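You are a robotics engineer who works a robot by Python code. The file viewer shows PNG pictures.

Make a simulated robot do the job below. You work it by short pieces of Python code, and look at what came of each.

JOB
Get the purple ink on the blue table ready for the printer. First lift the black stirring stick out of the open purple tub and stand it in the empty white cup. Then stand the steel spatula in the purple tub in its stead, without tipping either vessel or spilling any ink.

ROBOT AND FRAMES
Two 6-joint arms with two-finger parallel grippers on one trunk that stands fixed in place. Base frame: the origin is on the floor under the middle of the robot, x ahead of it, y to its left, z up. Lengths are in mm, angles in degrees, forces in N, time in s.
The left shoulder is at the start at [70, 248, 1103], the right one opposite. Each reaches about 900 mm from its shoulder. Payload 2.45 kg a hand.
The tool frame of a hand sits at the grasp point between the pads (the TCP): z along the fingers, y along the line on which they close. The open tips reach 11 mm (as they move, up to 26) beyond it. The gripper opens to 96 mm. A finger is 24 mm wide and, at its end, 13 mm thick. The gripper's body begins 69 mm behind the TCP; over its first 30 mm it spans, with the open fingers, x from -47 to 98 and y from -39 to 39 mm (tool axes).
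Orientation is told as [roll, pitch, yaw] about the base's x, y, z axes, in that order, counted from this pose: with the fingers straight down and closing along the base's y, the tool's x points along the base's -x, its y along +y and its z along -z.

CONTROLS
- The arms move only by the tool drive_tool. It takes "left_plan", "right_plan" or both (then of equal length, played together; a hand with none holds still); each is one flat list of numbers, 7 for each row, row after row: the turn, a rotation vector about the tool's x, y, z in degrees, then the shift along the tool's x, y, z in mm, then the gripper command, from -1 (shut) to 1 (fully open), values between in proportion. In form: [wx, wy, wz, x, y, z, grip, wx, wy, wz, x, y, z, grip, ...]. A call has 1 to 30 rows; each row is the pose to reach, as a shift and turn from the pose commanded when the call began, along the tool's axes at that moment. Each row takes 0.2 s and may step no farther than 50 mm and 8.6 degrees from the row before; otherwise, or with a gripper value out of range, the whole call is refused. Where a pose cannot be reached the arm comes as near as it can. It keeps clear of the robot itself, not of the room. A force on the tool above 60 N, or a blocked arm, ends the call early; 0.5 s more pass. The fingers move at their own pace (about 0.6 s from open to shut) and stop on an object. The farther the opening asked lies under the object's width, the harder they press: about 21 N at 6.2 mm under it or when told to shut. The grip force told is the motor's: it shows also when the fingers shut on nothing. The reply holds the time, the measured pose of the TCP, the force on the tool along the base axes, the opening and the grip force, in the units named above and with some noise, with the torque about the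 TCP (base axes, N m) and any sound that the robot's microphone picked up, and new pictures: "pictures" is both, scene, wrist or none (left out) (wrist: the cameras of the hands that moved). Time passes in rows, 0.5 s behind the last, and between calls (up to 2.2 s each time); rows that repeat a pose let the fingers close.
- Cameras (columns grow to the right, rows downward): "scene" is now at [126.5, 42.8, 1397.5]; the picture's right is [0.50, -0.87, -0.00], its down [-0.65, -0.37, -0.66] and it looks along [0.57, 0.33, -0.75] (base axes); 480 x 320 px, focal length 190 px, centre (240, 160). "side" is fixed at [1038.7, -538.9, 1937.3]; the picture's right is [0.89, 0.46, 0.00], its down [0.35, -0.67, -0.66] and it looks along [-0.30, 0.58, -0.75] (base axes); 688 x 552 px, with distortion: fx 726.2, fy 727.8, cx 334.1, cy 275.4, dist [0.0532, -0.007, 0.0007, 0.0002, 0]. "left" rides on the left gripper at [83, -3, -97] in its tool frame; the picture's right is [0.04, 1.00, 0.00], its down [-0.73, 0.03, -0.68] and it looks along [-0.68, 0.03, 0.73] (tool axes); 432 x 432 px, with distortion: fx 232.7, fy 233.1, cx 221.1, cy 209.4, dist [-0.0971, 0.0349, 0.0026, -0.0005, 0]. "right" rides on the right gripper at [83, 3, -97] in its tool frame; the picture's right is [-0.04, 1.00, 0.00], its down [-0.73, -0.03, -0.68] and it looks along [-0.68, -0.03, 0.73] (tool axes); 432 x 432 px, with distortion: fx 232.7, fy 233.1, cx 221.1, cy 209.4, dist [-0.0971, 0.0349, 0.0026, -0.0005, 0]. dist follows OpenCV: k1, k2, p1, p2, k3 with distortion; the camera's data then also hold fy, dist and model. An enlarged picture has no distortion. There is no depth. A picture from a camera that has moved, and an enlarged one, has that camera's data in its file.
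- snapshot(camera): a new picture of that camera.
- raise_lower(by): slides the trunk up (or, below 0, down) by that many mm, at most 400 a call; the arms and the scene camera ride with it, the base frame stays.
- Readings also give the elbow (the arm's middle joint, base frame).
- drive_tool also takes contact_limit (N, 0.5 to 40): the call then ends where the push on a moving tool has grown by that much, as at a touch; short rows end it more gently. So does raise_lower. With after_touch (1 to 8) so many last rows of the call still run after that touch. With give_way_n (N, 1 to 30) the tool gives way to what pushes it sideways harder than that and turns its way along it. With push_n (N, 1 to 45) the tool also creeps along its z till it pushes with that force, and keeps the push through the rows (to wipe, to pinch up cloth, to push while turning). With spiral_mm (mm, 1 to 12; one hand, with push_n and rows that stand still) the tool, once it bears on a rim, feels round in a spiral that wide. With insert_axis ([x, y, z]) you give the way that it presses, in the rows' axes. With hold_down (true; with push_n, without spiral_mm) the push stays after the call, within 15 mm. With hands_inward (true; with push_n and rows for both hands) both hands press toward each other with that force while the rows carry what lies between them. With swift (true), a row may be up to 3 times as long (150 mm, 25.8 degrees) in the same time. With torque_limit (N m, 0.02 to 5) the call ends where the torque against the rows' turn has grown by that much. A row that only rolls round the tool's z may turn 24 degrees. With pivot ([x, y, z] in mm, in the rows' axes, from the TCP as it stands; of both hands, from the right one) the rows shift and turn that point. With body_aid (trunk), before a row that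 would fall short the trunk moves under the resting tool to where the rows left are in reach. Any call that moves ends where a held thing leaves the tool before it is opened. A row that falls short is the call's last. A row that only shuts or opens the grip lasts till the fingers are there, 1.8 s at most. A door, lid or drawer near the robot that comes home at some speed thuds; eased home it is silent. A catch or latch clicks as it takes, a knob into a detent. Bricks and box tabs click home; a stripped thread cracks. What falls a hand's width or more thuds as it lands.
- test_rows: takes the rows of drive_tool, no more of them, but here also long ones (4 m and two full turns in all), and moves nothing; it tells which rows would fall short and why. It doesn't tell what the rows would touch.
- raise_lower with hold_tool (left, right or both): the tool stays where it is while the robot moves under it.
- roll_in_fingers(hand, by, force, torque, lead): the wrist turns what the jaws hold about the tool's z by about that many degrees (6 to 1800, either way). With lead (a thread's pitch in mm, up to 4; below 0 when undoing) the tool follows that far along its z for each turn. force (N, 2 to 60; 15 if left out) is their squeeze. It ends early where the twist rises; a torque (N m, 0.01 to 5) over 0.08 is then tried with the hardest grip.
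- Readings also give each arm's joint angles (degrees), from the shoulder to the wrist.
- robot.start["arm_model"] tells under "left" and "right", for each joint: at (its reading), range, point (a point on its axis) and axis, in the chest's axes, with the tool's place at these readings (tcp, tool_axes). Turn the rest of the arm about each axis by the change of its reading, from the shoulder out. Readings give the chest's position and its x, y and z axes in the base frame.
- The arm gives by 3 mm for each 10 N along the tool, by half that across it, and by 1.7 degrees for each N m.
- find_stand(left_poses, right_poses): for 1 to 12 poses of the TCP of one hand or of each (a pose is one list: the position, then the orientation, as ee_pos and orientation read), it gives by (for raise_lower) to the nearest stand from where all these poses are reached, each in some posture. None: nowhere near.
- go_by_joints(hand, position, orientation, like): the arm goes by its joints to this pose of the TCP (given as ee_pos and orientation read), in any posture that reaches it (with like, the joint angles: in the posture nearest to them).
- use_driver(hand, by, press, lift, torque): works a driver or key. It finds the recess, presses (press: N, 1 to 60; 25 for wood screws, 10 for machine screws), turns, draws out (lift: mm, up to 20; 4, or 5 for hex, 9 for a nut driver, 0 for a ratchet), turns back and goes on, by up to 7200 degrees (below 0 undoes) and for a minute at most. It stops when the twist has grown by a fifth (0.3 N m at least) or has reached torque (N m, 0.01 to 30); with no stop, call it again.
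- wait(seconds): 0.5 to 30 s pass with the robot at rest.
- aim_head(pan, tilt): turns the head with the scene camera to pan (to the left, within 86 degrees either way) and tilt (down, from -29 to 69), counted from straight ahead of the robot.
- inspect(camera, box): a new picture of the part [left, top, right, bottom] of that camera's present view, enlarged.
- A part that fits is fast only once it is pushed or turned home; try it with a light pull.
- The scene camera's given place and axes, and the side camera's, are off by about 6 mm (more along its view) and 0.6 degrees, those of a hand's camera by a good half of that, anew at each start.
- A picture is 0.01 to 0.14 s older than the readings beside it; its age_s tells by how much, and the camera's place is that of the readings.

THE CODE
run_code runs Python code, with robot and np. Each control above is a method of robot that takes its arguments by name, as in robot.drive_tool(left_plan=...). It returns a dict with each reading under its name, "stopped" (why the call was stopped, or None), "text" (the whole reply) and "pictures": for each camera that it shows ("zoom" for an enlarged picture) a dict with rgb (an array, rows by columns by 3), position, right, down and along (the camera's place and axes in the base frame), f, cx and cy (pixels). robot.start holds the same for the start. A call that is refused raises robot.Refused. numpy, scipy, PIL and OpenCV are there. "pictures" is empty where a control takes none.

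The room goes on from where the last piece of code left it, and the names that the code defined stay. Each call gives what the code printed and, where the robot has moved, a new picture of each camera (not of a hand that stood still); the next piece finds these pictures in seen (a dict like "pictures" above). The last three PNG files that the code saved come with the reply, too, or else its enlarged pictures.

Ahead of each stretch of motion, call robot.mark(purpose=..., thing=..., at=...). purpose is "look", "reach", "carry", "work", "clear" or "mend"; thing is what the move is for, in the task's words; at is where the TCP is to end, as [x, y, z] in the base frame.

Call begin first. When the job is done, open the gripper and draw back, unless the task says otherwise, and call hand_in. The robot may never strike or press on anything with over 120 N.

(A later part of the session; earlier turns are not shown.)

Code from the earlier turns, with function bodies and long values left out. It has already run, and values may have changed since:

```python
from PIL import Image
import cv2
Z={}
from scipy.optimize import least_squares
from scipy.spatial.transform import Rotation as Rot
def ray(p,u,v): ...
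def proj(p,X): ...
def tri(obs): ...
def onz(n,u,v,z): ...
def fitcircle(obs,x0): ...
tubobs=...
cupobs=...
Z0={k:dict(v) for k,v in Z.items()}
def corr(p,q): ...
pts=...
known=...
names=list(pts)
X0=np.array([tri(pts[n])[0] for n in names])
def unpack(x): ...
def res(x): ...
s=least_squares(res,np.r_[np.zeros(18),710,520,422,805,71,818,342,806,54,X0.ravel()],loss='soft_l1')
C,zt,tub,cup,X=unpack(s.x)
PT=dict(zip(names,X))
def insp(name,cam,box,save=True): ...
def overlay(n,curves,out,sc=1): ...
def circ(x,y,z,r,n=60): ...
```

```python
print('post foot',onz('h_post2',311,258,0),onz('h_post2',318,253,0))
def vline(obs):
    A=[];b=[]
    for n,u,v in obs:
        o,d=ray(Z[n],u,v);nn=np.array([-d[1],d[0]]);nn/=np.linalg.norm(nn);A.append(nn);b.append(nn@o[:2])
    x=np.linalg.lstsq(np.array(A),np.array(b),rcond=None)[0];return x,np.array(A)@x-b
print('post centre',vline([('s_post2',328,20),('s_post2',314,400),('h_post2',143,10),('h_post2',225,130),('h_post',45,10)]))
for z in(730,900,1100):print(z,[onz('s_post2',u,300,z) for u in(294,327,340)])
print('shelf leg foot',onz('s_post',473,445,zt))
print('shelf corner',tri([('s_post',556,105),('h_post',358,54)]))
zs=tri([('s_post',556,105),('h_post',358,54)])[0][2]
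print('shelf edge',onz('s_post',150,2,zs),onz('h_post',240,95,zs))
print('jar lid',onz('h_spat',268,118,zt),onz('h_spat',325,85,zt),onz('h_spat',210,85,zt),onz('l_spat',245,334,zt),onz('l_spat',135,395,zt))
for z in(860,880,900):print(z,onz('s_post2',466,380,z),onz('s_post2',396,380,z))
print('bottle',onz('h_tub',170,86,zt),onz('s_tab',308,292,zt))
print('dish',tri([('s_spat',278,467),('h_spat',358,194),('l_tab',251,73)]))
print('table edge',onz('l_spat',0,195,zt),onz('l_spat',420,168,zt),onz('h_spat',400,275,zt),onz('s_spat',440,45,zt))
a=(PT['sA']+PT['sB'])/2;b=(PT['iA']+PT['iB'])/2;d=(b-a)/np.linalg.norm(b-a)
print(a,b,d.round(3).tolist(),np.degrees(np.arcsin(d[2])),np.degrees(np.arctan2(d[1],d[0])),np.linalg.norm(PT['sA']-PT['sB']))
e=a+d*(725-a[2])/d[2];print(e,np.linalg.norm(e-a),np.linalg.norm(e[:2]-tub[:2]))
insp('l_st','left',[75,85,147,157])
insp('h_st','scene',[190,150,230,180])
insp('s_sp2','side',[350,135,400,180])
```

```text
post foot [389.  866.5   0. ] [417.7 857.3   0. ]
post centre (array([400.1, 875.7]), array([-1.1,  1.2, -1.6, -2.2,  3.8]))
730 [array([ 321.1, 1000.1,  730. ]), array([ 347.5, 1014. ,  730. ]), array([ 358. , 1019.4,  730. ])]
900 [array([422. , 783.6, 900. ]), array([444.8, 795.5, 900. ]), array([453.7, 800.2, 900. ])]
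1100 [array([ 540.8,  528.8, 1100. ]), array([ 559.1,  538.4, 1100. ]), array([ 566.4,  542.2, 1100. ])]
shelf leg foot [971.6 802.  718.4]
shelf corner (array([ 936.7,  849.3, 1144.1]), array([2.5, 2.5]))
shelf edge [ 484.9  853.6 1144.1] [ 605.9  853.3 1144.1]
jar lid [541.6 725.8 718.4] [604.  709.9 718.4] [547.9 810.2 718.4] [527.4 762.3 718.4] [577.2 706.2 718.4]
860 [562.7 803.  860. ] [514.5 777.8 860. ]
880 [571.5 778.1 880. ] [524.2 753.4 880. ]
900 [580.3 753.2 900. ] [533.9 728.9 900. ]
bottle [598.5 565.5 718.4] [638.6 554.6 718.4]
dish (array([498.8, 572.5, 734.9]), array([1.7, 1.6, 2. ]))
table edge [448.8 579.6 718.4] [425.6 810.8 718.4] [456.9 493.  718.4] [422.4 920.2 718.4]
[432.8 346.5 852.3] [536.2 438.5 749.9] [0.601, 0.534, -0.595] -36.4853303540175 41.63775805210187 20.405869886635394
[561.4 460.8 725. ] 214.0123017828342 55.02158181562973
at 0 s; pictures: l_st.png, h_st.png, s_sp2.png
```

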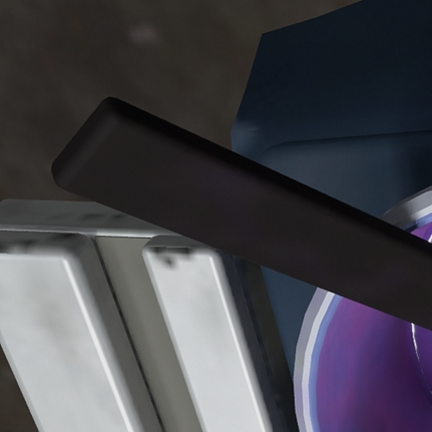

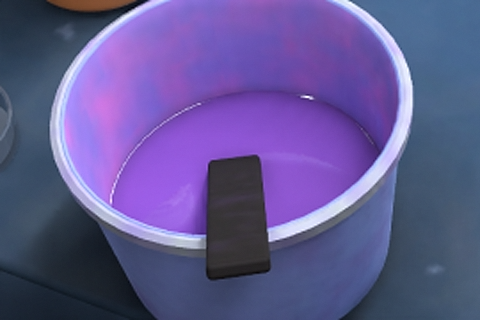

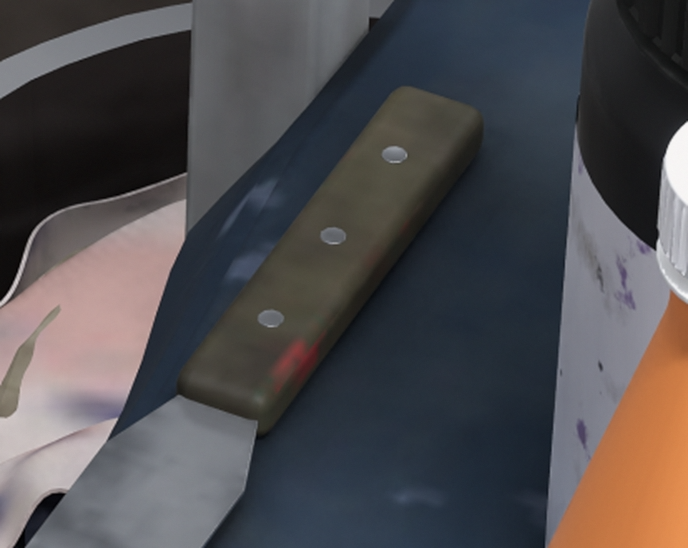

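```python
R0=np.diag([-1.,1,-1])
def Rm(o):return Rot.from_euler('xyz',o,degrees=True).as_matrix()@R0
def ori(R):return Rot.from_matrix(R@R0.T).as_euler('xyz',degrees=True)
def Ryt(yaw,tilt):return Rm([0,-tilt,yaw])   # tilt>0: fingers point outward along the yaw direction
AM=robot.start['arm_model']['left']
CH=np.array(robot.start['chest position']);CA=np.array(robot.start['chest axes']).T
def fk(q,dz=0):
    R=np.eye(3);t=np.zeros(3);J=[]
    for i in range(7):
        p=np.array(AM['point'][i]);ax=np.array(AM['axis'][i]);J.append(CH+CA@(R@p+t)+[0,0,dz])
        Ri=Rot.from_rotvec(ax*np.radians(q[i]-AM['at'][i])).as_matrix()
        t=R@(p-Ri@p)+t;R=R@Ri
    return CH+CA@(R@np.array(AM['tcp'])+t)+[0,0,dz],CA@R@np.array(AM['tool_axes']).T,np.array(J)
def ik(p,R,q0,dz=0):
    def f(x):
        P,Q,_=fk(np.insert(x,2,0),dz);return np.r_[P-p,300*Rot.from_matrix(Q@R.T).as_rotvec()]
    s=least_squares(f,np.delete(q0,2));return np.insert(s.x,2,0),np.abs(s.fun).max()
q0=np.array(AM['at']);print(fk(q0)[0])
nrm=np.cross(d,np.cross([0,0,1],d));nrm/=np.linalg.norm(nrm)
stop=a-3*nrm;sd=d.copy()
for tilt in(15,25,35):
    R=Ryt(41.6,tilt);p=stop+24*sd-8*R[:,2]
    q,e_=ik(p,R,q0);print('stick',tilt,p,q,round(e_,1),fk(q)[2][3])
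for yaw in (10,25,41):
  for tilt in(5,15):
    R=Ryt(yaw,tilt);h=np.array([np.cos(np.radians(yaw)),np.sin(np.radians(yaw)),0]);p=np.array([820,341,865])-89*h
    q,e_=ik(p,R,q0);print('cup',yaw,tilt,p,q,round(e_,1),fk(q)[2][3])
for dz in(0,-100):
  for tilt in(0,10,20):
    R=Ryt(90,tilt);p=np.array([449.6,790,724])-22*R[:,2]
    q,e_=ik(p,R,q0,dz);print('spat',dz,tilt,p,q,round(e_,1),fk(q,dz)[2][[3,5]])
for yaw in(90,60,30,120,150,180):
  for tilt in(40,60):
    R=Ryt(yaw,tilt);h=np.array([np.cos(np.radians(yaw)),np.sin(np.radians(yaw)),0]);p=np.array([523,421,850])+80*h
    q,e_=ik(p,R,q0);print('tub',yaw,tilt,p,q,round(e_,1),fk(q)[2][3])
```

```text
[ 427.8  487.8 1003.1]
stick 15 [444.3 356.8 843.3] [ 137.4   21.7    0.   130.9 -113.4  -24.1  137.2] 0.0 [ 329.6  388.  1339.1]
stick 25 [443.3 355.9 842.8] [ 135.    16.5    0.   136.1 -136.   -33.9  164. ] 0.0 [ 347.3  355.4 1335.9]
stick 35 [442.4 355.1 842.1] [ 130.8   10.1    0.   140.1 -145.5  -46.7  180.1] 0.0 [ 370.9  314.7 1321.3]
cup 10 5 [732.4 325.5 865. ] [109.9   7.    0.   50.1  -3.3 -54.7   5. ] 0.0 [ 431.6  295.  1201. ]
cup 10 15 [732.4 325.5 865. ] [115.7   7.2   0.   64.8  -6.7 -35.9   8. ] 0.0 [ 419.7  296.1 1237.2]
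cup 25 5 [739.3 303.4 865. ] [108.5   4.4   0.   47.1  -3.8 -56.7  22.7] 0.0 [ 435.5  277.8 1192.6]
cup 25 15 [739.3 303.4 865. ] [114.3   3.3   0.   61.7 -11.  -39.1  29.5] 0.0 [ 425.1  270.7 1229.1]
cup 41 5 [752.8 282.6 865. ] [104.5   2.    0.   38.1  -4.1 -62.6  40.8] 0.0 [ 441.8  261.8 1167. ]
cup 41 15 [752.8 282.6 865. ] [110.5  -0.1   0.   53.  -13.4 -46.9  49.4] 0.0 [ 433.3  248.1 1205.5]
spat 0 0 [449.6 790.  746. ] [ 223.7  124.4    0.    32.1 -143.4  -91.2   45.6] 0.0 [[239.6 558.9 971.1]
 [449.6 790.  952.6]]
spat 0 10 [449.6 786.2 745.7] [ 209.6  122.6    0.    51.1 -141.1  -89.8   57.6] 0.0 [[197.4 565.4 942.3]
 [449.5 750.3 949.1]]
spat 0 20 [449.6 782.5 744.7] [ 201.5  122.2    0.    62.5 -146.1  -87.5   66.4] 0.0 [[172.7 566.9 928.1]
 [449.5 711.8 938.8]]
spat -100 0 [449.6 790.  746. ] [ 227.3  120.1    0.    42.8 -142.7 -104.5   49. ] 0.0 [[229.7 574.3 898.5]
 [449.6 790.  952.6]]
spat -100 10 [449.6 786.2 745.7] [ 215.   117.6    0.    58.3 -139.6 -101.8   58.7] 0.0 [[195.5 582.1 878.6]
 [449.5 750.3 949.1]]
spat -100 20 [449.6 782.5 744.7] [ 206.4  116.1    0.    69.2 -142.2  -98.6   66.5] 0.0 [[171.6 586.6 869.2]
 [449.5 711.8 938.8]]
tub 90 40 [523. 501. 850.] [125.7  20.9   0.  103.3 -87.  -49.5 148.9] 0.0 [ 373.7  383.  1282.7]
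tub 90 60 [523. 501. 850.] [117.5  12.4   0.  102.2 -93.5 -63.8 162.6] 0.0 [ 410.3  329.7 1245. ]
tub 60 40 [563.  490.3 850. ] [ 127.7   24.4    0.   108.5 -115.8  -41.4  146. ] 0.0 [ 360.1  404.  1288.2]
tub 60 60 [563.  490.3 850. ] [ 120.    17.5    0.   112.  -129.7  -61.8  167.6] 0.0 [ 396.5  361.8 1255.3]
tub 30 40 [592.3 461.  850. ] [ 129.6   29.9    0.   111.2 -145.2  -32.7  142. ] 0.0 [ 341.2  436.4 1286.8]
tub 30 60 [592.3 461.  850. ] [ 122.1   28.     0.   117.1 -166.1  -60.6  163.2] 0.0 [ 367.9  425.1 1253.5]
tub 120 40 [483.  490.3 850. ] [123.5  20.    0.   96.9 -62.2 -59.1 154.3] 0.0 [ 381.9  377.6 1272.4]
tub 120 60 [483.  490.3 850. ] [114.2  12.3   0.   90.2 -63.7 -73.7 158.5] 0.0 [ 418.1  328.9 1225.2]
tub 150 40 [453.7 461.  850. ] [121.7  21.3   0.   91.  -41.7 -68.2 164.4] 0.0 [ 384.6  385.3 1260.9]
tub 150 60 [453.7 461.  850. ] [110.7  15.2   0.   78.7 -40.5 -86.8 162.2] 0.0 [ 420.6  347.6 1202.1]
tub 180 40 [443. 421. 850.] [ 120.8   24.1    0.    87.2  -23.7  -73.4 -181.2] 0.0 [ 381.   402.1 1252.3]
tub 180 60 [443. 421. 850.] [ 108.2   19.8    0.    70.9  -19.5  -96.2 -186.4] 0.0 [ 415.8  376.5 1184.3]
at 0 s; pictures: none, as the robot has not moved
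```

```python
rg=np.delete(np.array(AM['range']),2,0)
def ikb(p,R,q0,dz=0):
    def f(x):
        P,Q,_=fk(np.insert(x,2,0),dz);return np.r_[P-p,300*Rot.from_matrix(Q@R.T).as_rotvec()]
    s=least_squares(f,np.clip(np.delete(q0,2),rg[:,0]+.01,rg[:,1]-.01),bounds=(rg[:,0],rg[:,1]),max_nfev=60);return np.insert(s.x,2,0),np.abs(s.fun).max()
qs=np.array([120,50,0,60,-40,-70,120.])
for dz in(0,-100):
  for tilt in(-10,0,10,20):
    R=Ryt(90,tilt);p=np.array([449.6,790,724])-22*R[:,2]
    q,e_=ikb(p,R,qs,dz);print('spat',dz,tilt,p,q,round(e_,1),fk(q,dz)[2][[3,5]].ravel())
for tilt in(-10,0,5,10,15):
  for up in (0,60,120):
    R=Ryt(41.6,tilt);p=stop+24*sd-8*R[:,2]+[0,0,up]
    q,e_=ikb(p,R,q0);print('stick',tilt,p,q,round(e_,1),fk(q)[2][3])
```

```text
spat 0 -10 [449.6 793.8 745.7] [ 76.   55.1   0.   10.4  17.4 -78.6  30.6] 11.5 [ 271.6  557.1 1021.1  438.5  812.7  953.1]
spat 0 0 [449.6 790.  746. ] [ 93.   55.6   0.   32.1  -2.8 -59.6  35.9] 0.0 [ 284.2  558.9 1083.2  449.6  790.   952.6]
spat 0 10 [449.6 786.2 745.7] [106.2  57.4   0.   51.1 -28.6 -42.7  53.1] 0.0 [ 273.7  565.4 1129.9  449.6  750.3  949.1]
spat 0 20 [449.6 782.5 744.7] [111.6  57.8   0.   62.5 -56.8 -34.6  78.1] 0.0 [ 268.1  566.8 1148.3  449.5  711.8  938.8]
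spat -100 -10 [449.6 793.8 745.7] [ 90.5  56.9   0.   10.4   5.  -87.7  32.6] 3.3 [275.9 563.7 974.  446.4 824.8 949.7]
spat -100 0 [449.6 790.  746. ] [117.5  60.    0.   42.8 -26.3 -64.3  45.2] 0.0 [ 251.7  574.2 1062.5  449.6  790.   952.6]
spat -100 10 [449.6 786.2 745.7] [128.8  62.4   0.   58.3 -50.6 -54.2  62.9] 0.0 [ 225.4  582.1 1087.9  449.5  750.3  949.1]
spat -100 20 [449.6 782.5 744.7] [134.3  64.    0.   69.2 -73.4 -50.6  82. ] 0.0 [ 210.2  586.6 1096.3  449.5  711.8  938.8]
stick -10 [446.9 359.1 843.5] [135.6  29.    0.  114.2 -32.8 -31.6  52.3] 0.0 [ 322.5  431.1 1316.4]
stick -10 [446.9 359.1 903.5] [144.5  29.5   0.  115.  -31.2 -39.7  52. ] 0.0 [ 285.7  433.8 1351.5]
stick -10 [446.9 359.1 963.5] [152.4  28.9   0.  114.  -27.9 -48.2  50.4] 0.0 [ 250.3  430.3 1380.6]
stick 0 [445.9 358.2 843.6] [137.6  27.    0.  121.4 -57.9 -23.3  78.3] 0.0 [ 319.1  419.8 1329.3]
stick 0 [445.9 358.2 903.6] [147.   27.5   0.  122.1 -48.6 -31.1  69.9] 0.0 [ 277.9  422.3 1366. ]
stick 0 [445.9 358.2 963.6] [155.5  26.8   0.  120.9 -40.3 -39.4  63. ] 0.0 [ 237.7  418.3 1395.7]
stick 5 [445.4 357.7 843.5] [138.   25.6   0.  124.7 -76.  -21.3  97.2] 0.0 [ 320.4  411.4 1334.1]
stick 5 [445.4 357.7 903.5] [147.8  26.1   0.  125.5 -60.5 -27.9  82.5] 0.0 [ 276.7  414.1 1372.2]
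stick 5 [445.4 357.7 963.5] [156.6  25.4   0.  124.3 -48.3 -35.5  71.4] 0.0 [ 233.6  410.  1402.5]
stick 10 [444.8 357.2 843.5] [137.9  23.8   0.  127.9 -95.8 -21.6 118. ] 0.0 [ 323.9  400.8 1337.4]
stick 10 [444.8 357.2 903.5] [148.1  24.3   0.  128.8 -75.  -25.9  97.8] 0.0 [ 277.7  403.8 1377.4]
stick 10 [444.8 357.2 963.5] [157.4  23.7   0.  127.7 -58.  -32.1  81.7] 0.0 [ 231.4  400.1 1408.9]
stick 15 [444.3 356.8 843.3] [ 137.4   21.7    0.   130.9 -113.4  -24.1  137.2] 0.0 [ 329.6  388.  1339.1]
stick 15 [444.3 356.8 903.3] [148.   22.3   0.  131.9 -90.9 -25.5 114.9] 0.0 [ 281.1  391.4 1381.6]
stick 15 [444.3 356.8 963.3] [157.8  21.7   0.  130.9 -69.7 -29.6  94.2] 0.0 [ 231.2  388.1 1414.6]
at 0 s; pictures: none, as the robot has not moved
```

```python
from scipy.spatial.transform import Slerp
from math import comb
S={'p':np.array(robot.start['left_ee_pos']),'R':Rm(robot.start['left_orientation']),'g':1.0,'q':q0}
G=lambda w:2*w/96-1
def bez(P,n,R1=None,g1=None,rs=(0,1),gs=(0,1),R_0=None,g0=None):
    P=np.array(P,float);k=len(P)-1;t=np.linspace(0,1,400)
    B=sum(comb(k,i)*((t**i*(1-t)**(k-i))[:,None])*P[i] for i in range(k+1))
    L=np.r_[0,np.cumsum(np.linalg.norm(np.diff(B,axis=0),axis=1))];L=L/L[-1] if L[-1]>1e-6 else t
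    Ra=S['R'] if R_0 is None else R_0;R1=Ra if R1 is None else R1
    g0=S['g'] if g0 is None else g0;g1=g0 if g1 is None else g1
    sl=Slerp([0,1],Rot.from_matrix([Ra,R1]));out=[]
    for i in range(1,n+1):
        s=(1-np.cos(np.pi*i/n))/2
        out.append((np.array([np.interp(s,L,B[:,j]) for j in range(3)]),sl(np.clip((s-rs[0])/(rs[1]-rs[0]),0,1)).as_matrix(),g0+(g1-g0)*np.clip((s-gs[0])/(gs[1]-gs[0]),0,1)))
    return out
def rows(path):
    r=[]
    for p,R,g in path:
        r+=list(np.degrees(Rot.from_matrix(S['R'].T@R).as_rotvec()))+list(S['R'].T@(p-S['p']))+[float(g)]
    return [float(x) for x in r]
def steps(path):
    pp=[(S['p'],S['R'],0)]+path
    return max(np.linalg.norm(a[0]-b[0]) for a,b in zip(pp,pp[1:])),max(np.degrees(Rot.from_matrix(a[1].T@b[1]).magnitude()) for a,b in zip(pp,pp[1:]))
def go(path,**kw):
    r=robot.drive_tool(left_plan=rows(path),**kw)
    if r['stopped']:S['p']=np.array(r['left_ee_pos']);S['R']=Rm(r['left_orientation'])
    else:S['p'],S['R']=path[-1][0],path[-1][1]
    S['g']=path[-1][2];S['q']=np.array(r['left_joint angles']);S['r']=r
    print('stopped:',r['stopped'],'| aim',path[-1][0],ori(path[-1][1]))
    print('\n'.join(l for l in r['text'].split('\n') if not l.startswith(('right','chest axes','head'))))
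    return r
Rg=Ryt(41.6,15);pg=stop+24*sd-8*Rg[:,2]
pre=pg-55*Rg[:,2]
path=bez([S['p'],pre-70*Rg[:,2]+[10,10,0],pre],11,Rg,G(56))
print(steps(path));t=robot.test_rows(left_plan=rows(path));print(t['text'])
print({k:v for k,v in t.items() if k!='text'})
```

```text
(np.float64(26.734391466562844), np.float64(6.290667329380439))
every row is in reach
{'stopped': None, 'every row is in reach': '', 'pictures': {}}
at 0 s; pictures: scene, side
```

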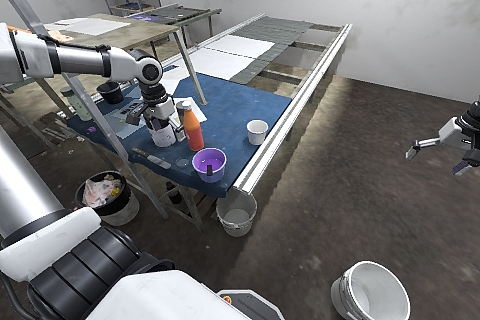

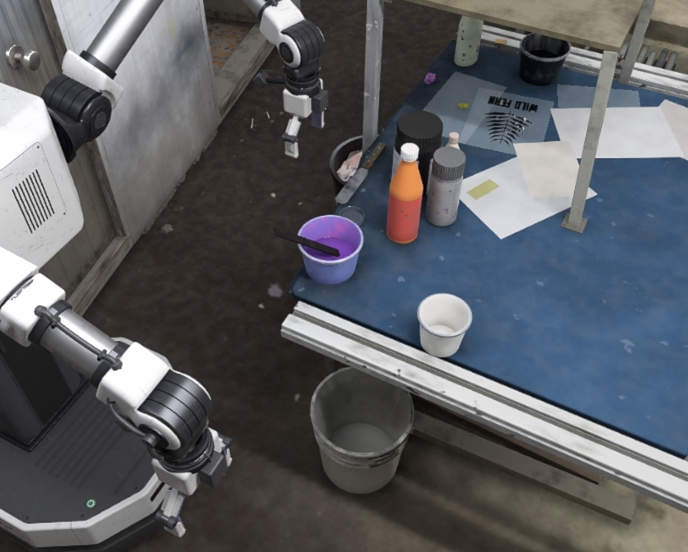

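```python
robot.mark(purpose='reach',thing='black stirring stick',at=pg.tolist())
path=bez([S['p'],pre-70*Rg[:,2]+[10,10,0],pre],12,Rg,G(56))
r=go(path)
```

```text
stopped: None | aim [433.7 347.3 896.4] [ -0.  -15.   41.6]
time_s: 3.5
left_ee_pos: [434.5, 347.1, 897.3]
left_orientation: [0.2, -15.1, 41.6]
left_ft_force: [0.2, 0.1, 0.5]
left_wrist_torque: [0.01, -0.06, 0.02]
left_width: 55.8
left_grip_force: 0.1
left_joint angles: [147.7, 20.2, 0.0, 134.9, -97.0, -24.5, 123.1]
left_elbow: [285.9, 377.1, 1384.8]
left joints allow a turn about the tool's z of: [290.0, -50.0]
trunk travel left (down, up): [-587.0, 253.0]
chest position: [4.7, 0.8, 1103.0]
at 4 s; pictures: scene, left, side
```

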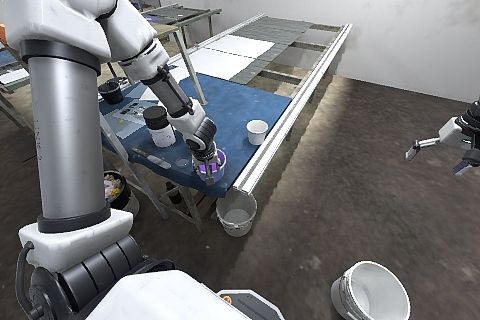

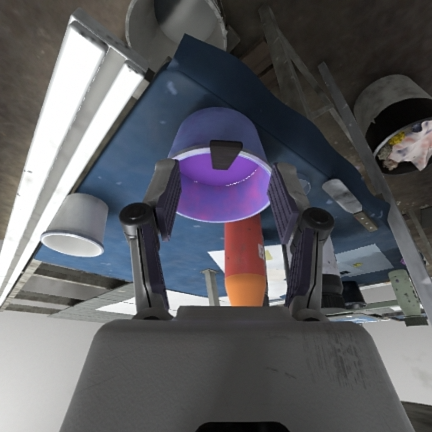

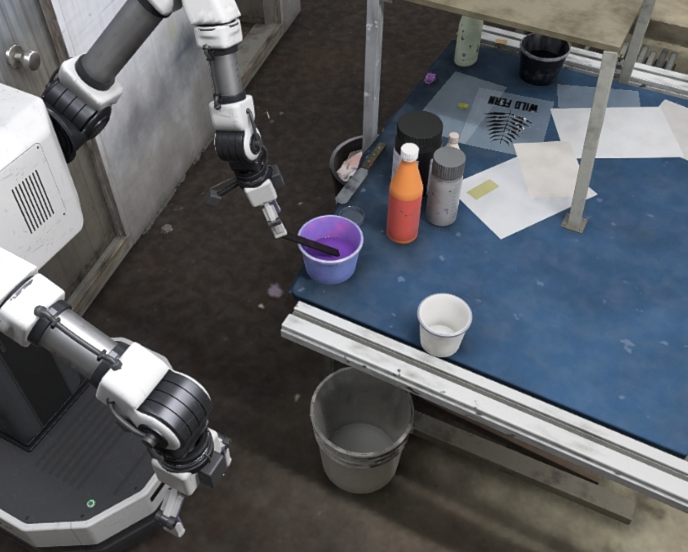

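```python
Rs=Rm(robot.start['left_orientation'])
Cl_tool=np.r_[Rs.T@C['l'][:3],Rs.T@C['l'][3:]]
def insp(name,cam,box,save=True):
    r=robot.inspect(camera=cam,box=box)
    q=np.r_[S['R']@Cl_tool[:3],S['R']@Cl_tool[3:]] if cam=='left' else C[{'side':'s','scene':'h'}[cam]]
    p=corr(r['pictures']['zoom'],q);Z[name]=p
    if save:Image.fromarray(p['rgb']).save(name+'.png')
    return p
insp('l2','left',[140,90,310,260],False)
line=lambda a,b,n=20:np.linspace(a,b,n)
overlay('l2',[circ(*tub),line(PT['sA'],PT['sB']),line(PT['sA'],PT['iA']),line(PT['sB'],PT['iB']),line(pre,pg)],'o1.png',2)
insp('s2','side',[240,170,350,280],False)
pm=np.array(r['left_ee_pos']);Rr=Rm(r['left_orientation'])
T=lambda v:pm+Rr@np.array(v,float)
overlay('s2',[line(T([x,y,0]),T([x,y,25]),6) for x in(-12,12) for y in(-28,28)],'o2.png',2)
```

```text
at 4 s; pictures: o1.png, o2.png
```

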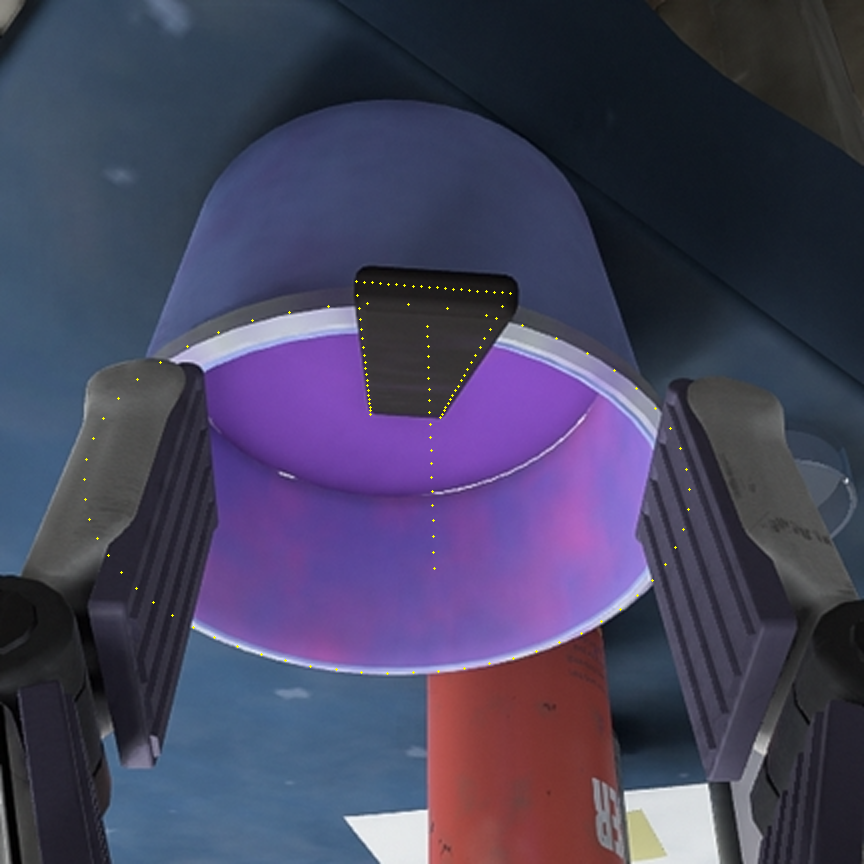

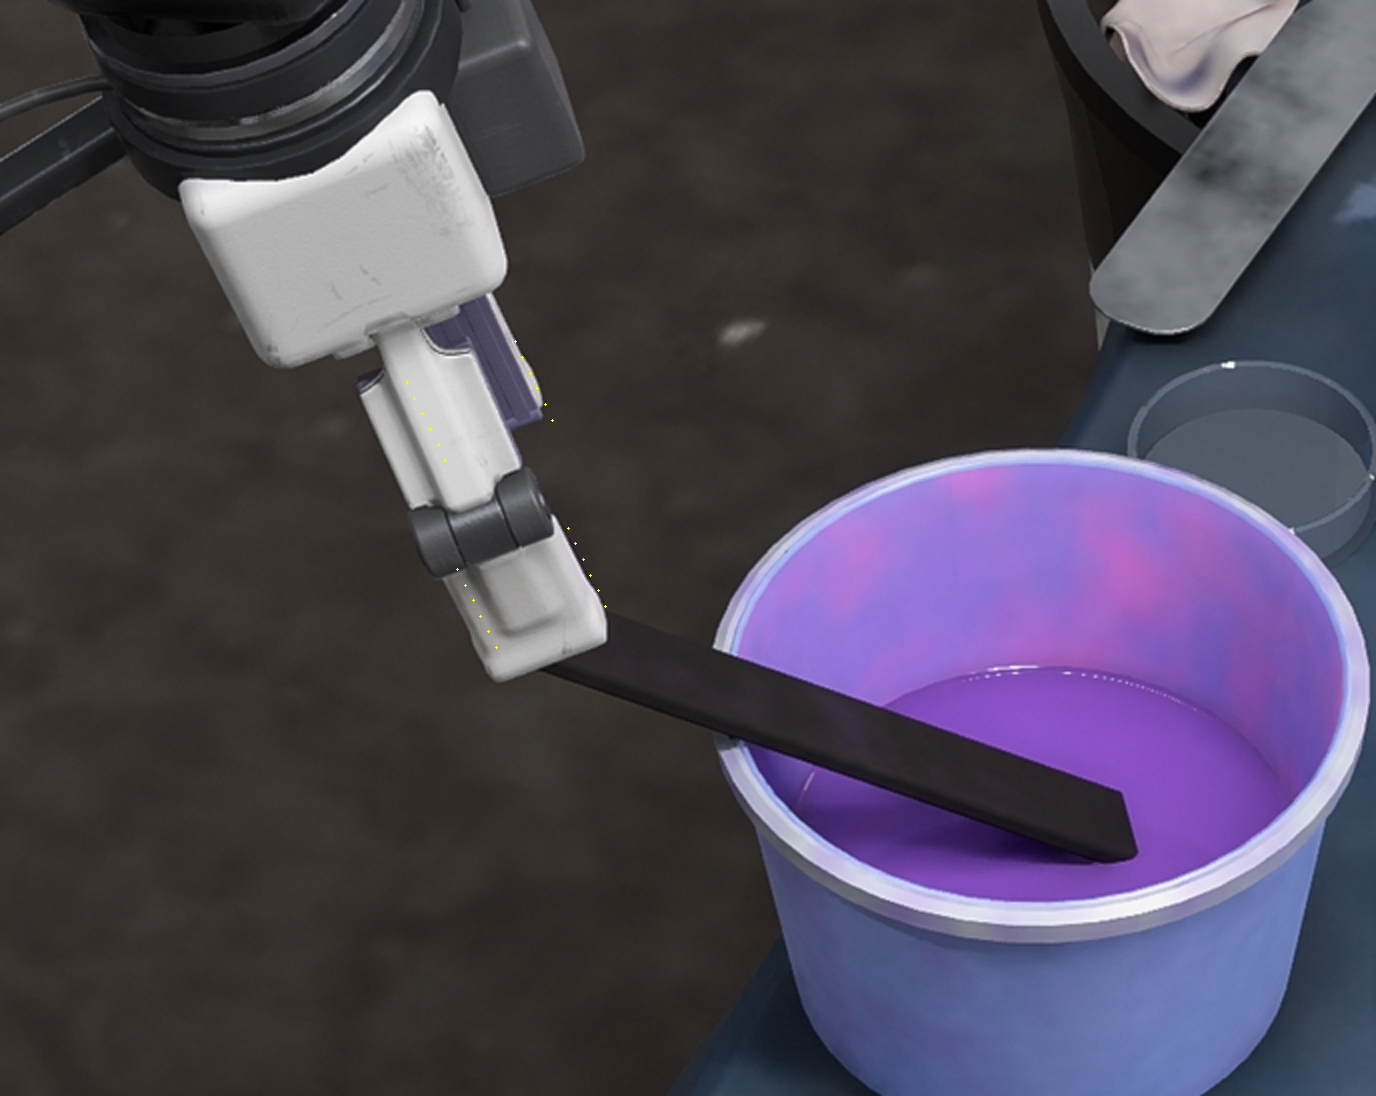

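```python
path=bez([S['p'],pg],6,Rg,G(40))+[(pg,Rg,G(26)),(pg,Rg,-1)]
r=go(path)
insp('s3','side',[260,190,370,300])
```

```text
stopped: None | aim [444.3 356.8 843.3] [  0.  -15.   41.6]
time_s: 6.0
left_ee_pos: [444.1, 356.1, 843.0]
left_orientation: [0.0, -15.2, 41.8]
left_ft_force: [0.2, 0.1, -0.2]
left_mean force: [-0.21, 0.21, -0.4]
left_wrist_torque: [0.0, 0.03, 0.04]
left_width: 22.0
left_grip_force: 20.7
left_joint angles: [138.0, 22.0, 0.0, 131.9, -114.8, -24.8, 138.6]
left_elbow: [327.0, 389.2, 1340.1]
left joints allow a turn about the tool's z of: [310.0, -30.0]
trunk travel left (down, up): [-587.0, 253.0]
chest position: [4.8, 0.8, 1102.9]
at 6 s; pictures: scene, left, side, s3.png
```

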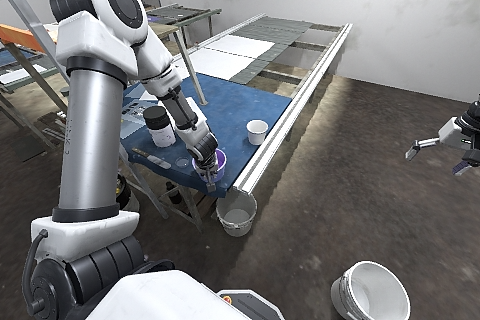

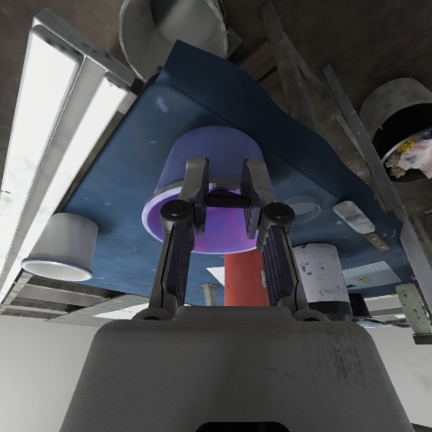

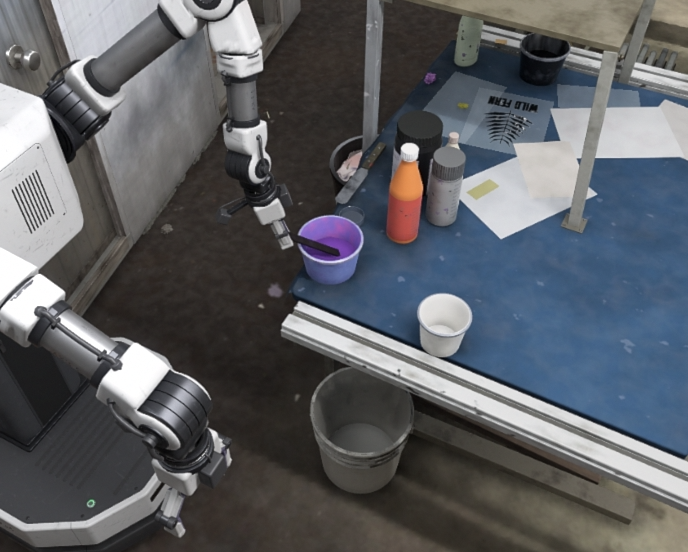

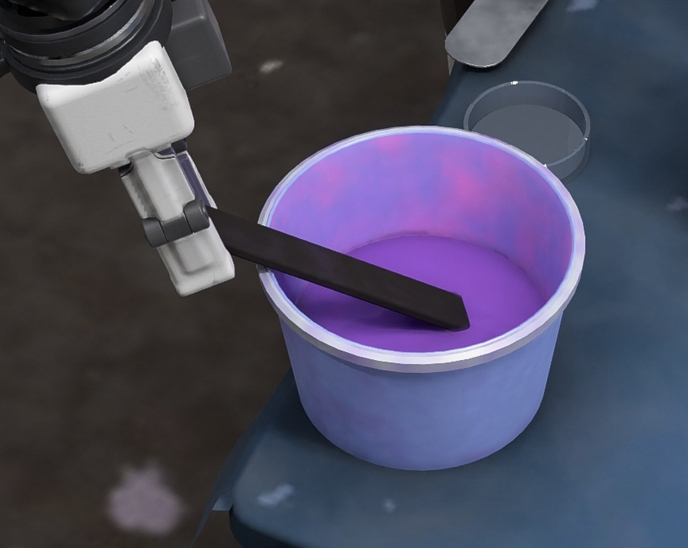

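```python
pm=np.array(r['left_ee_pos']);Rr=Rm(r['left_orientation'])
top_t=Rr.T@(stop-pm);sd_t=Rr.T@sd;tip_t=top_t+208*sd_t
print(top_t,sd_t.round(3).tolist(),tip_t)
def tippath(path,tt):return [(p-R@tt,R,g) for p,R,g in path]
tip0=S['p']+S['R']@tip_t
tip1=np.array([555,435,845.]);R1=Ryt(32,4)
path=tippath(bez([tip0,tip0+[-14,-12,45],tip1],12,R1,rs=(.08,1)),tip_t)
print(tip0,steps(path),[p for p,_,_ in path]);t=robot.test_rows(left_plan=rows(path));print(t['text'])
if 'every row is in reach' in t['text']:
    robot.mark(purpose='carry',thing='black stirring stick',at=path[-1][0].tolist())
    r=go(path)
    insp('s4','side',[270,150,390,280])
    insp('h4','scene',[180,120,260,190])
```

```text
[ 14.2   0.4 -11. ] [-0.62, -0.002, 0.785] [-114.7   -0.1  152.2]
[556.7 456.5 725.9] (np.float64(19.46967394069348), np.float64(2.052307297058272)) [array([443.7, 356.3, 845.2]), array([442.2, 354.8, 850.9]), array([440.3, 354.9, 862.2]), array([438.8, 355.9, 877.6]), array([438.1, 357.4, 895.7]), array([438.6, 359.2, 915. ]), array([440. , 361.4, 934.3]), array([442.2, 363.6, 952.2]), array([444.7, 365.7, 967.5]), array([446.9, 367.3, 979.1]), array([448.4, 368.4, 986.4]), array([448.9, 368.8, 988.9])]
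every row is in reach
stopped: None | aim [448.9 368.8 988.9] [ 0. -4. 32.]
time_s: 8.8
left_ee_pos: [448.6, 368.8, 990.6]
left_orientation: [-0.2, -3.9, 32.1]
left_ft_force: [1.1, -0.6, -1.4]
left_wrist_torque: [0.01, -0.02, -0.03]
left_width: 22.0
left_grip_force: 21.4
left_joint angles: [161.0, 28.4, 0.0, 122.2, -45.0, -41.5, 56.9]
left_elbow: [207.2, 427.0, 1405.3]
left joints allow a turn about the tool's z of: [230.0, -110.0]
trunk travel left (down, up): [-587.0, 253.0]
chest position: [4.7, 1.0, 1102.9]
at 9 s; pictures: scene, left, side, s4.png, h4.png
```

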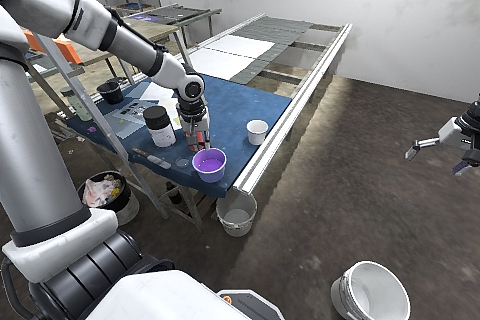

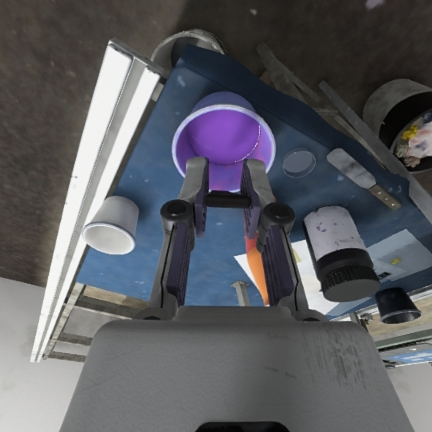

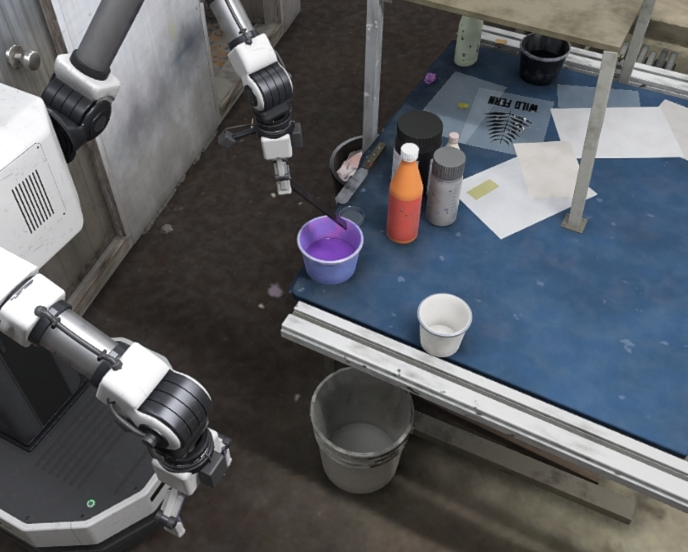

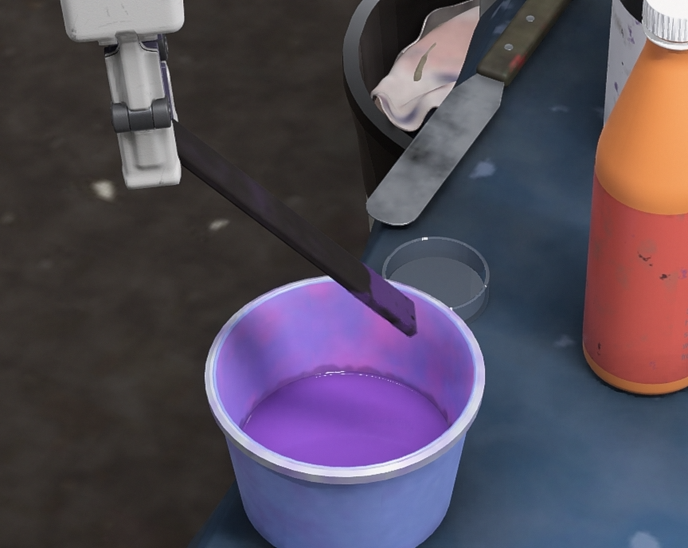

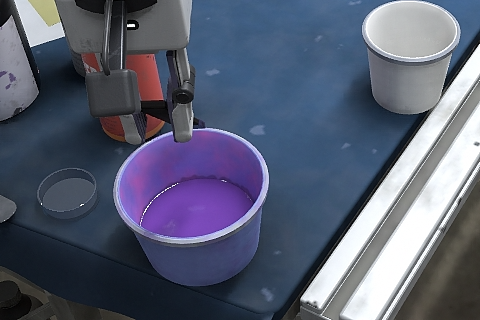

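```python
pm=np.array(r['left_ee_pos']);Rr=Rm(r['left_orientation'])
n_t=np.cross(sd_t,[0,1,0])
def stickcurves(L=208):
    return [line(T(top_t+[0,y,0]+k*n_t),T(top_t+[0,y,0]+k*n_t+L*sd_t),27) for y in(-11,11) for k in(-3,3)]
insp('s4b','side',[275,170,365,245],False)
overlay('s4b',stickcurves(),'o1.png',1.5)
insp('l4','left',[315,130,425,240],False)
overlay('l4',[np.array([PT['riv1'],PT['riv2'],PT['riv3'],PT['T1']])],'o2.png',2)
insp('l4c','left',[70,180,160,270],False)
overlay('l4c',[circ(*cup),circ(cup[0],cup[1],zt,40)],'o3.png',2)
```

```text
at 10 s; pictures: o1.png, o2.png, o3.png
```

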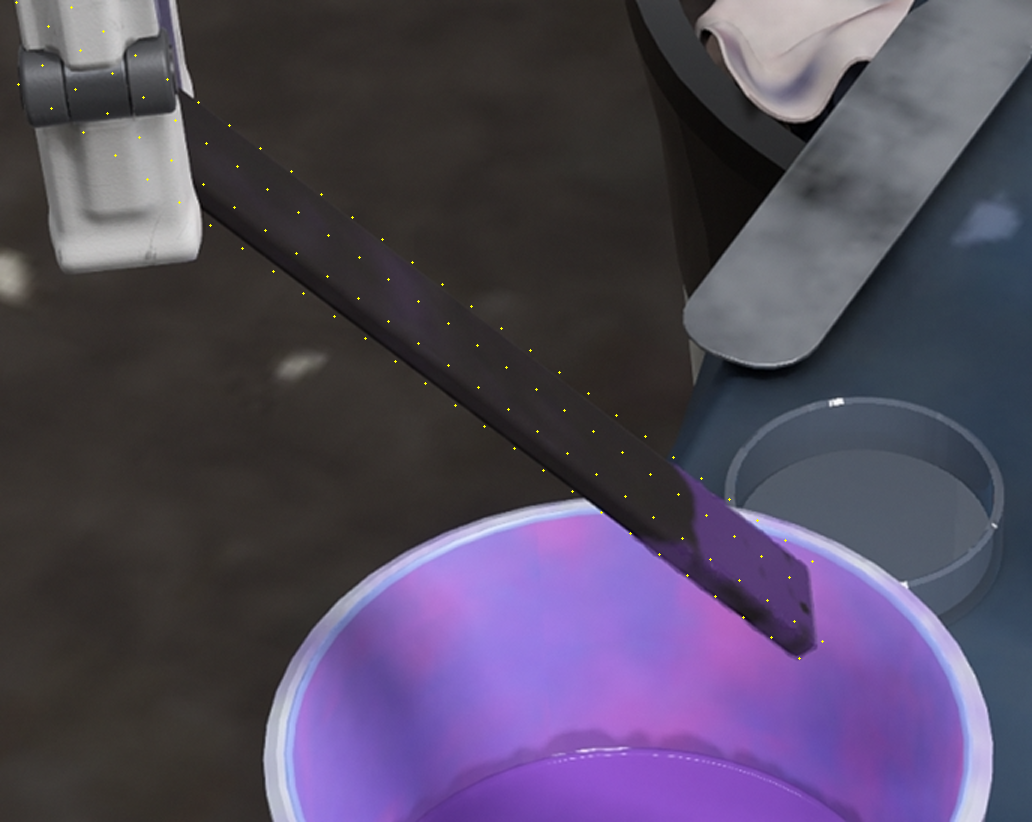

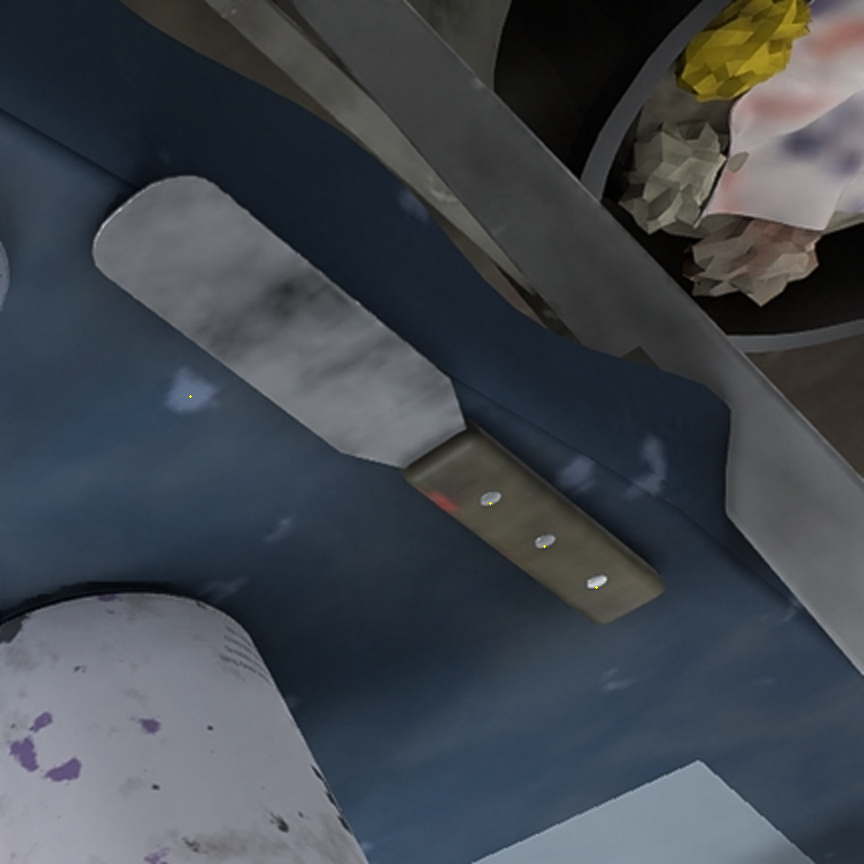

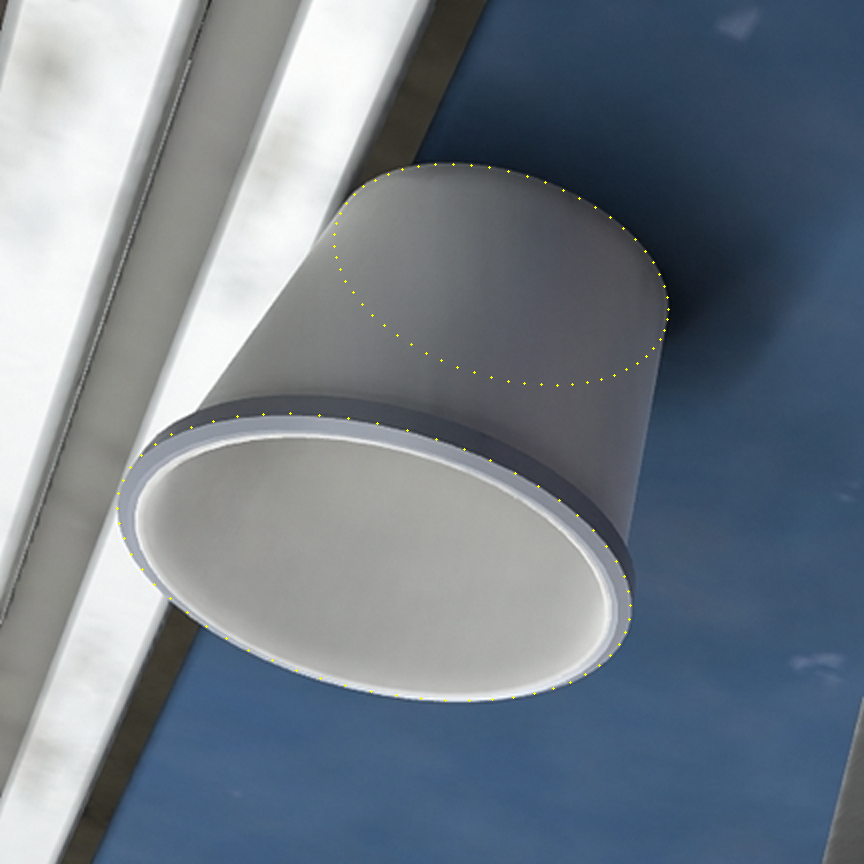

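```python
tip_t=top_t+207*sd_t
hv=lambda yaw:np.array([np.cos(np.radians(yaw)),np.sin(np.radians(yaw)),0])
Rc=Ryt(10,2.3);tipF=np.array([cup[0],cup[1],725.])+30*hv(10)
tip0=S['p']+S['R']@tip_t
tp=bez([tip0,[790,355,850],tipF+[-12,-2,165],tipF+[0,0,14]],20,Rc,rs=(0,.75))
path=tippath(tp,tip_t)
def clear(path,a_t,b_t,ring):
    out=[]
    for p,R,_ in path:
        L=np.linspace(p+R@a_t,p+R@b_t,80);out.append(np.linalg.norm(L[:,None]-ring[None],axis=2).min())
    return np.array(out)
print(steps(path),np.array([p for p,_,_ in tp]));print(clear(path,top_t,tip_t,np.r_[circ(*cup,120),circ(*cup[:3],48,120)]))
t=robot.test_rows(left_plan=rows(path));print(t['text'])
q=S['q']
for p,R,_ in path[::2]:
    q,e_=ikb(p,R,q);print(q,round(e_,1))
```

```text
(np.float64(28.19200217897052), np.float64(2.30112777293778)) [[556.7 433.9 845.8]
 [563.4 431.6 845.9]
 [574.3 427.9 846.2]
 [589.3 422.9 846.7]
 [608.  416.7 847.4]
 [629.8 409.4 848.3]
 [654.3 401.3 849.6]
 [680.8 392.6 851.1]
 [708.8 383.6 852.6]
 [737.5 374.5 853.6]
 [766.4 365.7 853. ]
 [794.3 357.5 848.7]
 [818.4 351.1 836.5]
 [833.8 347.7 816.4]
 [841.7 346.4 794.8]
 [845.8 346.1 775.6]
 [848.  346.1 759.9]
 [849.2 346.2 748.4]
 [849.8 346.3 741.4]
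 [850.  346.3 739. ]]
[229.4 222.5 211.2 195.7 176.7 154.7 130.5 105.1  80.3  58.9  46.5  45.1
  48.   34.4  28.8  35.6  27.1  20.5  16.4  15. ]
every row is in reach
[159.7  27.6   0.  121.1 -44.  -41.   55.8] 0.0
[157.5  25.1   0.  118.  -39.5 -40.5  50.7] 0.0
[153.6  21.1   0.  111.9 -31.4 -40.9  41.6] 0.0
[148.4  16.7   0.  102.6 -22.2 -43.5  30.7] 0.0
[142.   12.8   0.   90.2 -14.3 -48.9  20.6] 0.0
[134.1   9.7   0.   74.8  -8.6 -56.5  12.5] 0.0
[124.2   7.9   0.   57.7  -5.1 -63.9   6.2] 0.0
[116.4   7.2   0.   49.3  -3.7 -64.7   5. ] 0.0
[112.2   7.    0.   46.9  -3.1 -62.9   4.8] 0.0
[110.1   7.    0.   45.9  -2.9 -61.8   4.7] 0.0
at 10 s; pictures: scene, side
```

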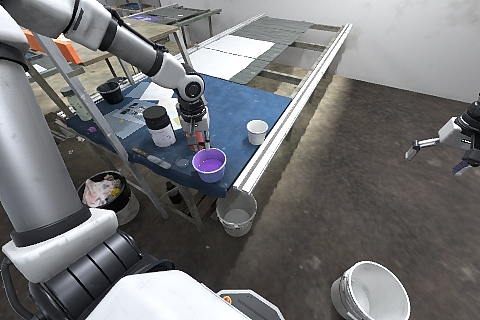

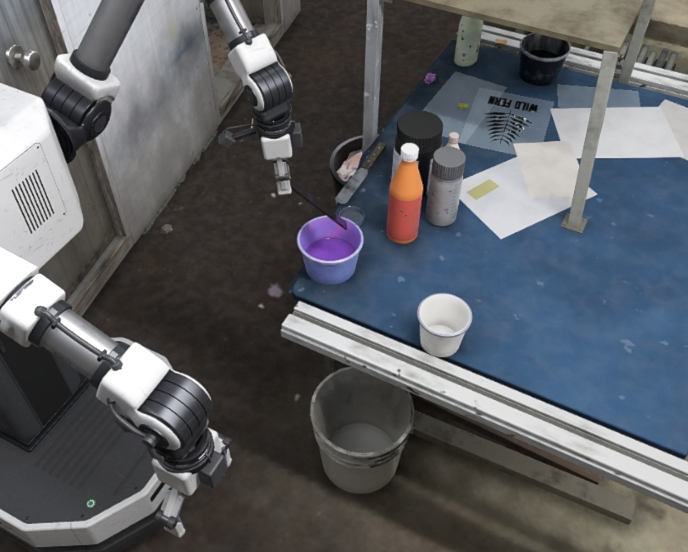

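```python
robot.mark(purpose='carry',thing='black stirring stick',at=(tipF-Rc@tip_t).tolist())
r=go(path)
pm=np.array(r['left_ee_pos']);Rr=Rm(r['left_orientation']);print('tip',T(tip_t))
insp('s5','side',[375,260,485,370],False)
overlay('s5',stickcurves(207)+[circ(*cup[:3],48),circ(*cup[:2],722,38)],'o1.png',1.5)
insp('l5','left',[150,90,300,260])
```

```text
stopped: None | aim [731.7 325.5 885.8] [ 0.  -2.3 10. ]
time_s: 14.9
left_ee_pos: [731.8, 326.3, 885.9]
left_orientation: [0.0, -2.1, 10.0]
left_ft_force: [-0.8, -1.0, 0.3]
left_wrist_torque: [-0.03, -0.01, 0.01]
left_width: 22.0
left_grip_force: 20.8
left_joint angles: [111.3, 7.1, 0.0, 48.1, -3.3, -60.6, 4.9]
left_elbow: [427.5, 294.1, 1207.3]
left joints allow a turn about the tool's z of: [170.0, -160.0]
trunk travel left (down, up): [-587.0, 253.0]
chest position: [6.2, 0.7, 1102.7]
tip [849.6 347.  738.7]
at 15 s; pictures: scene, left, side, o1.png, l5.png
```

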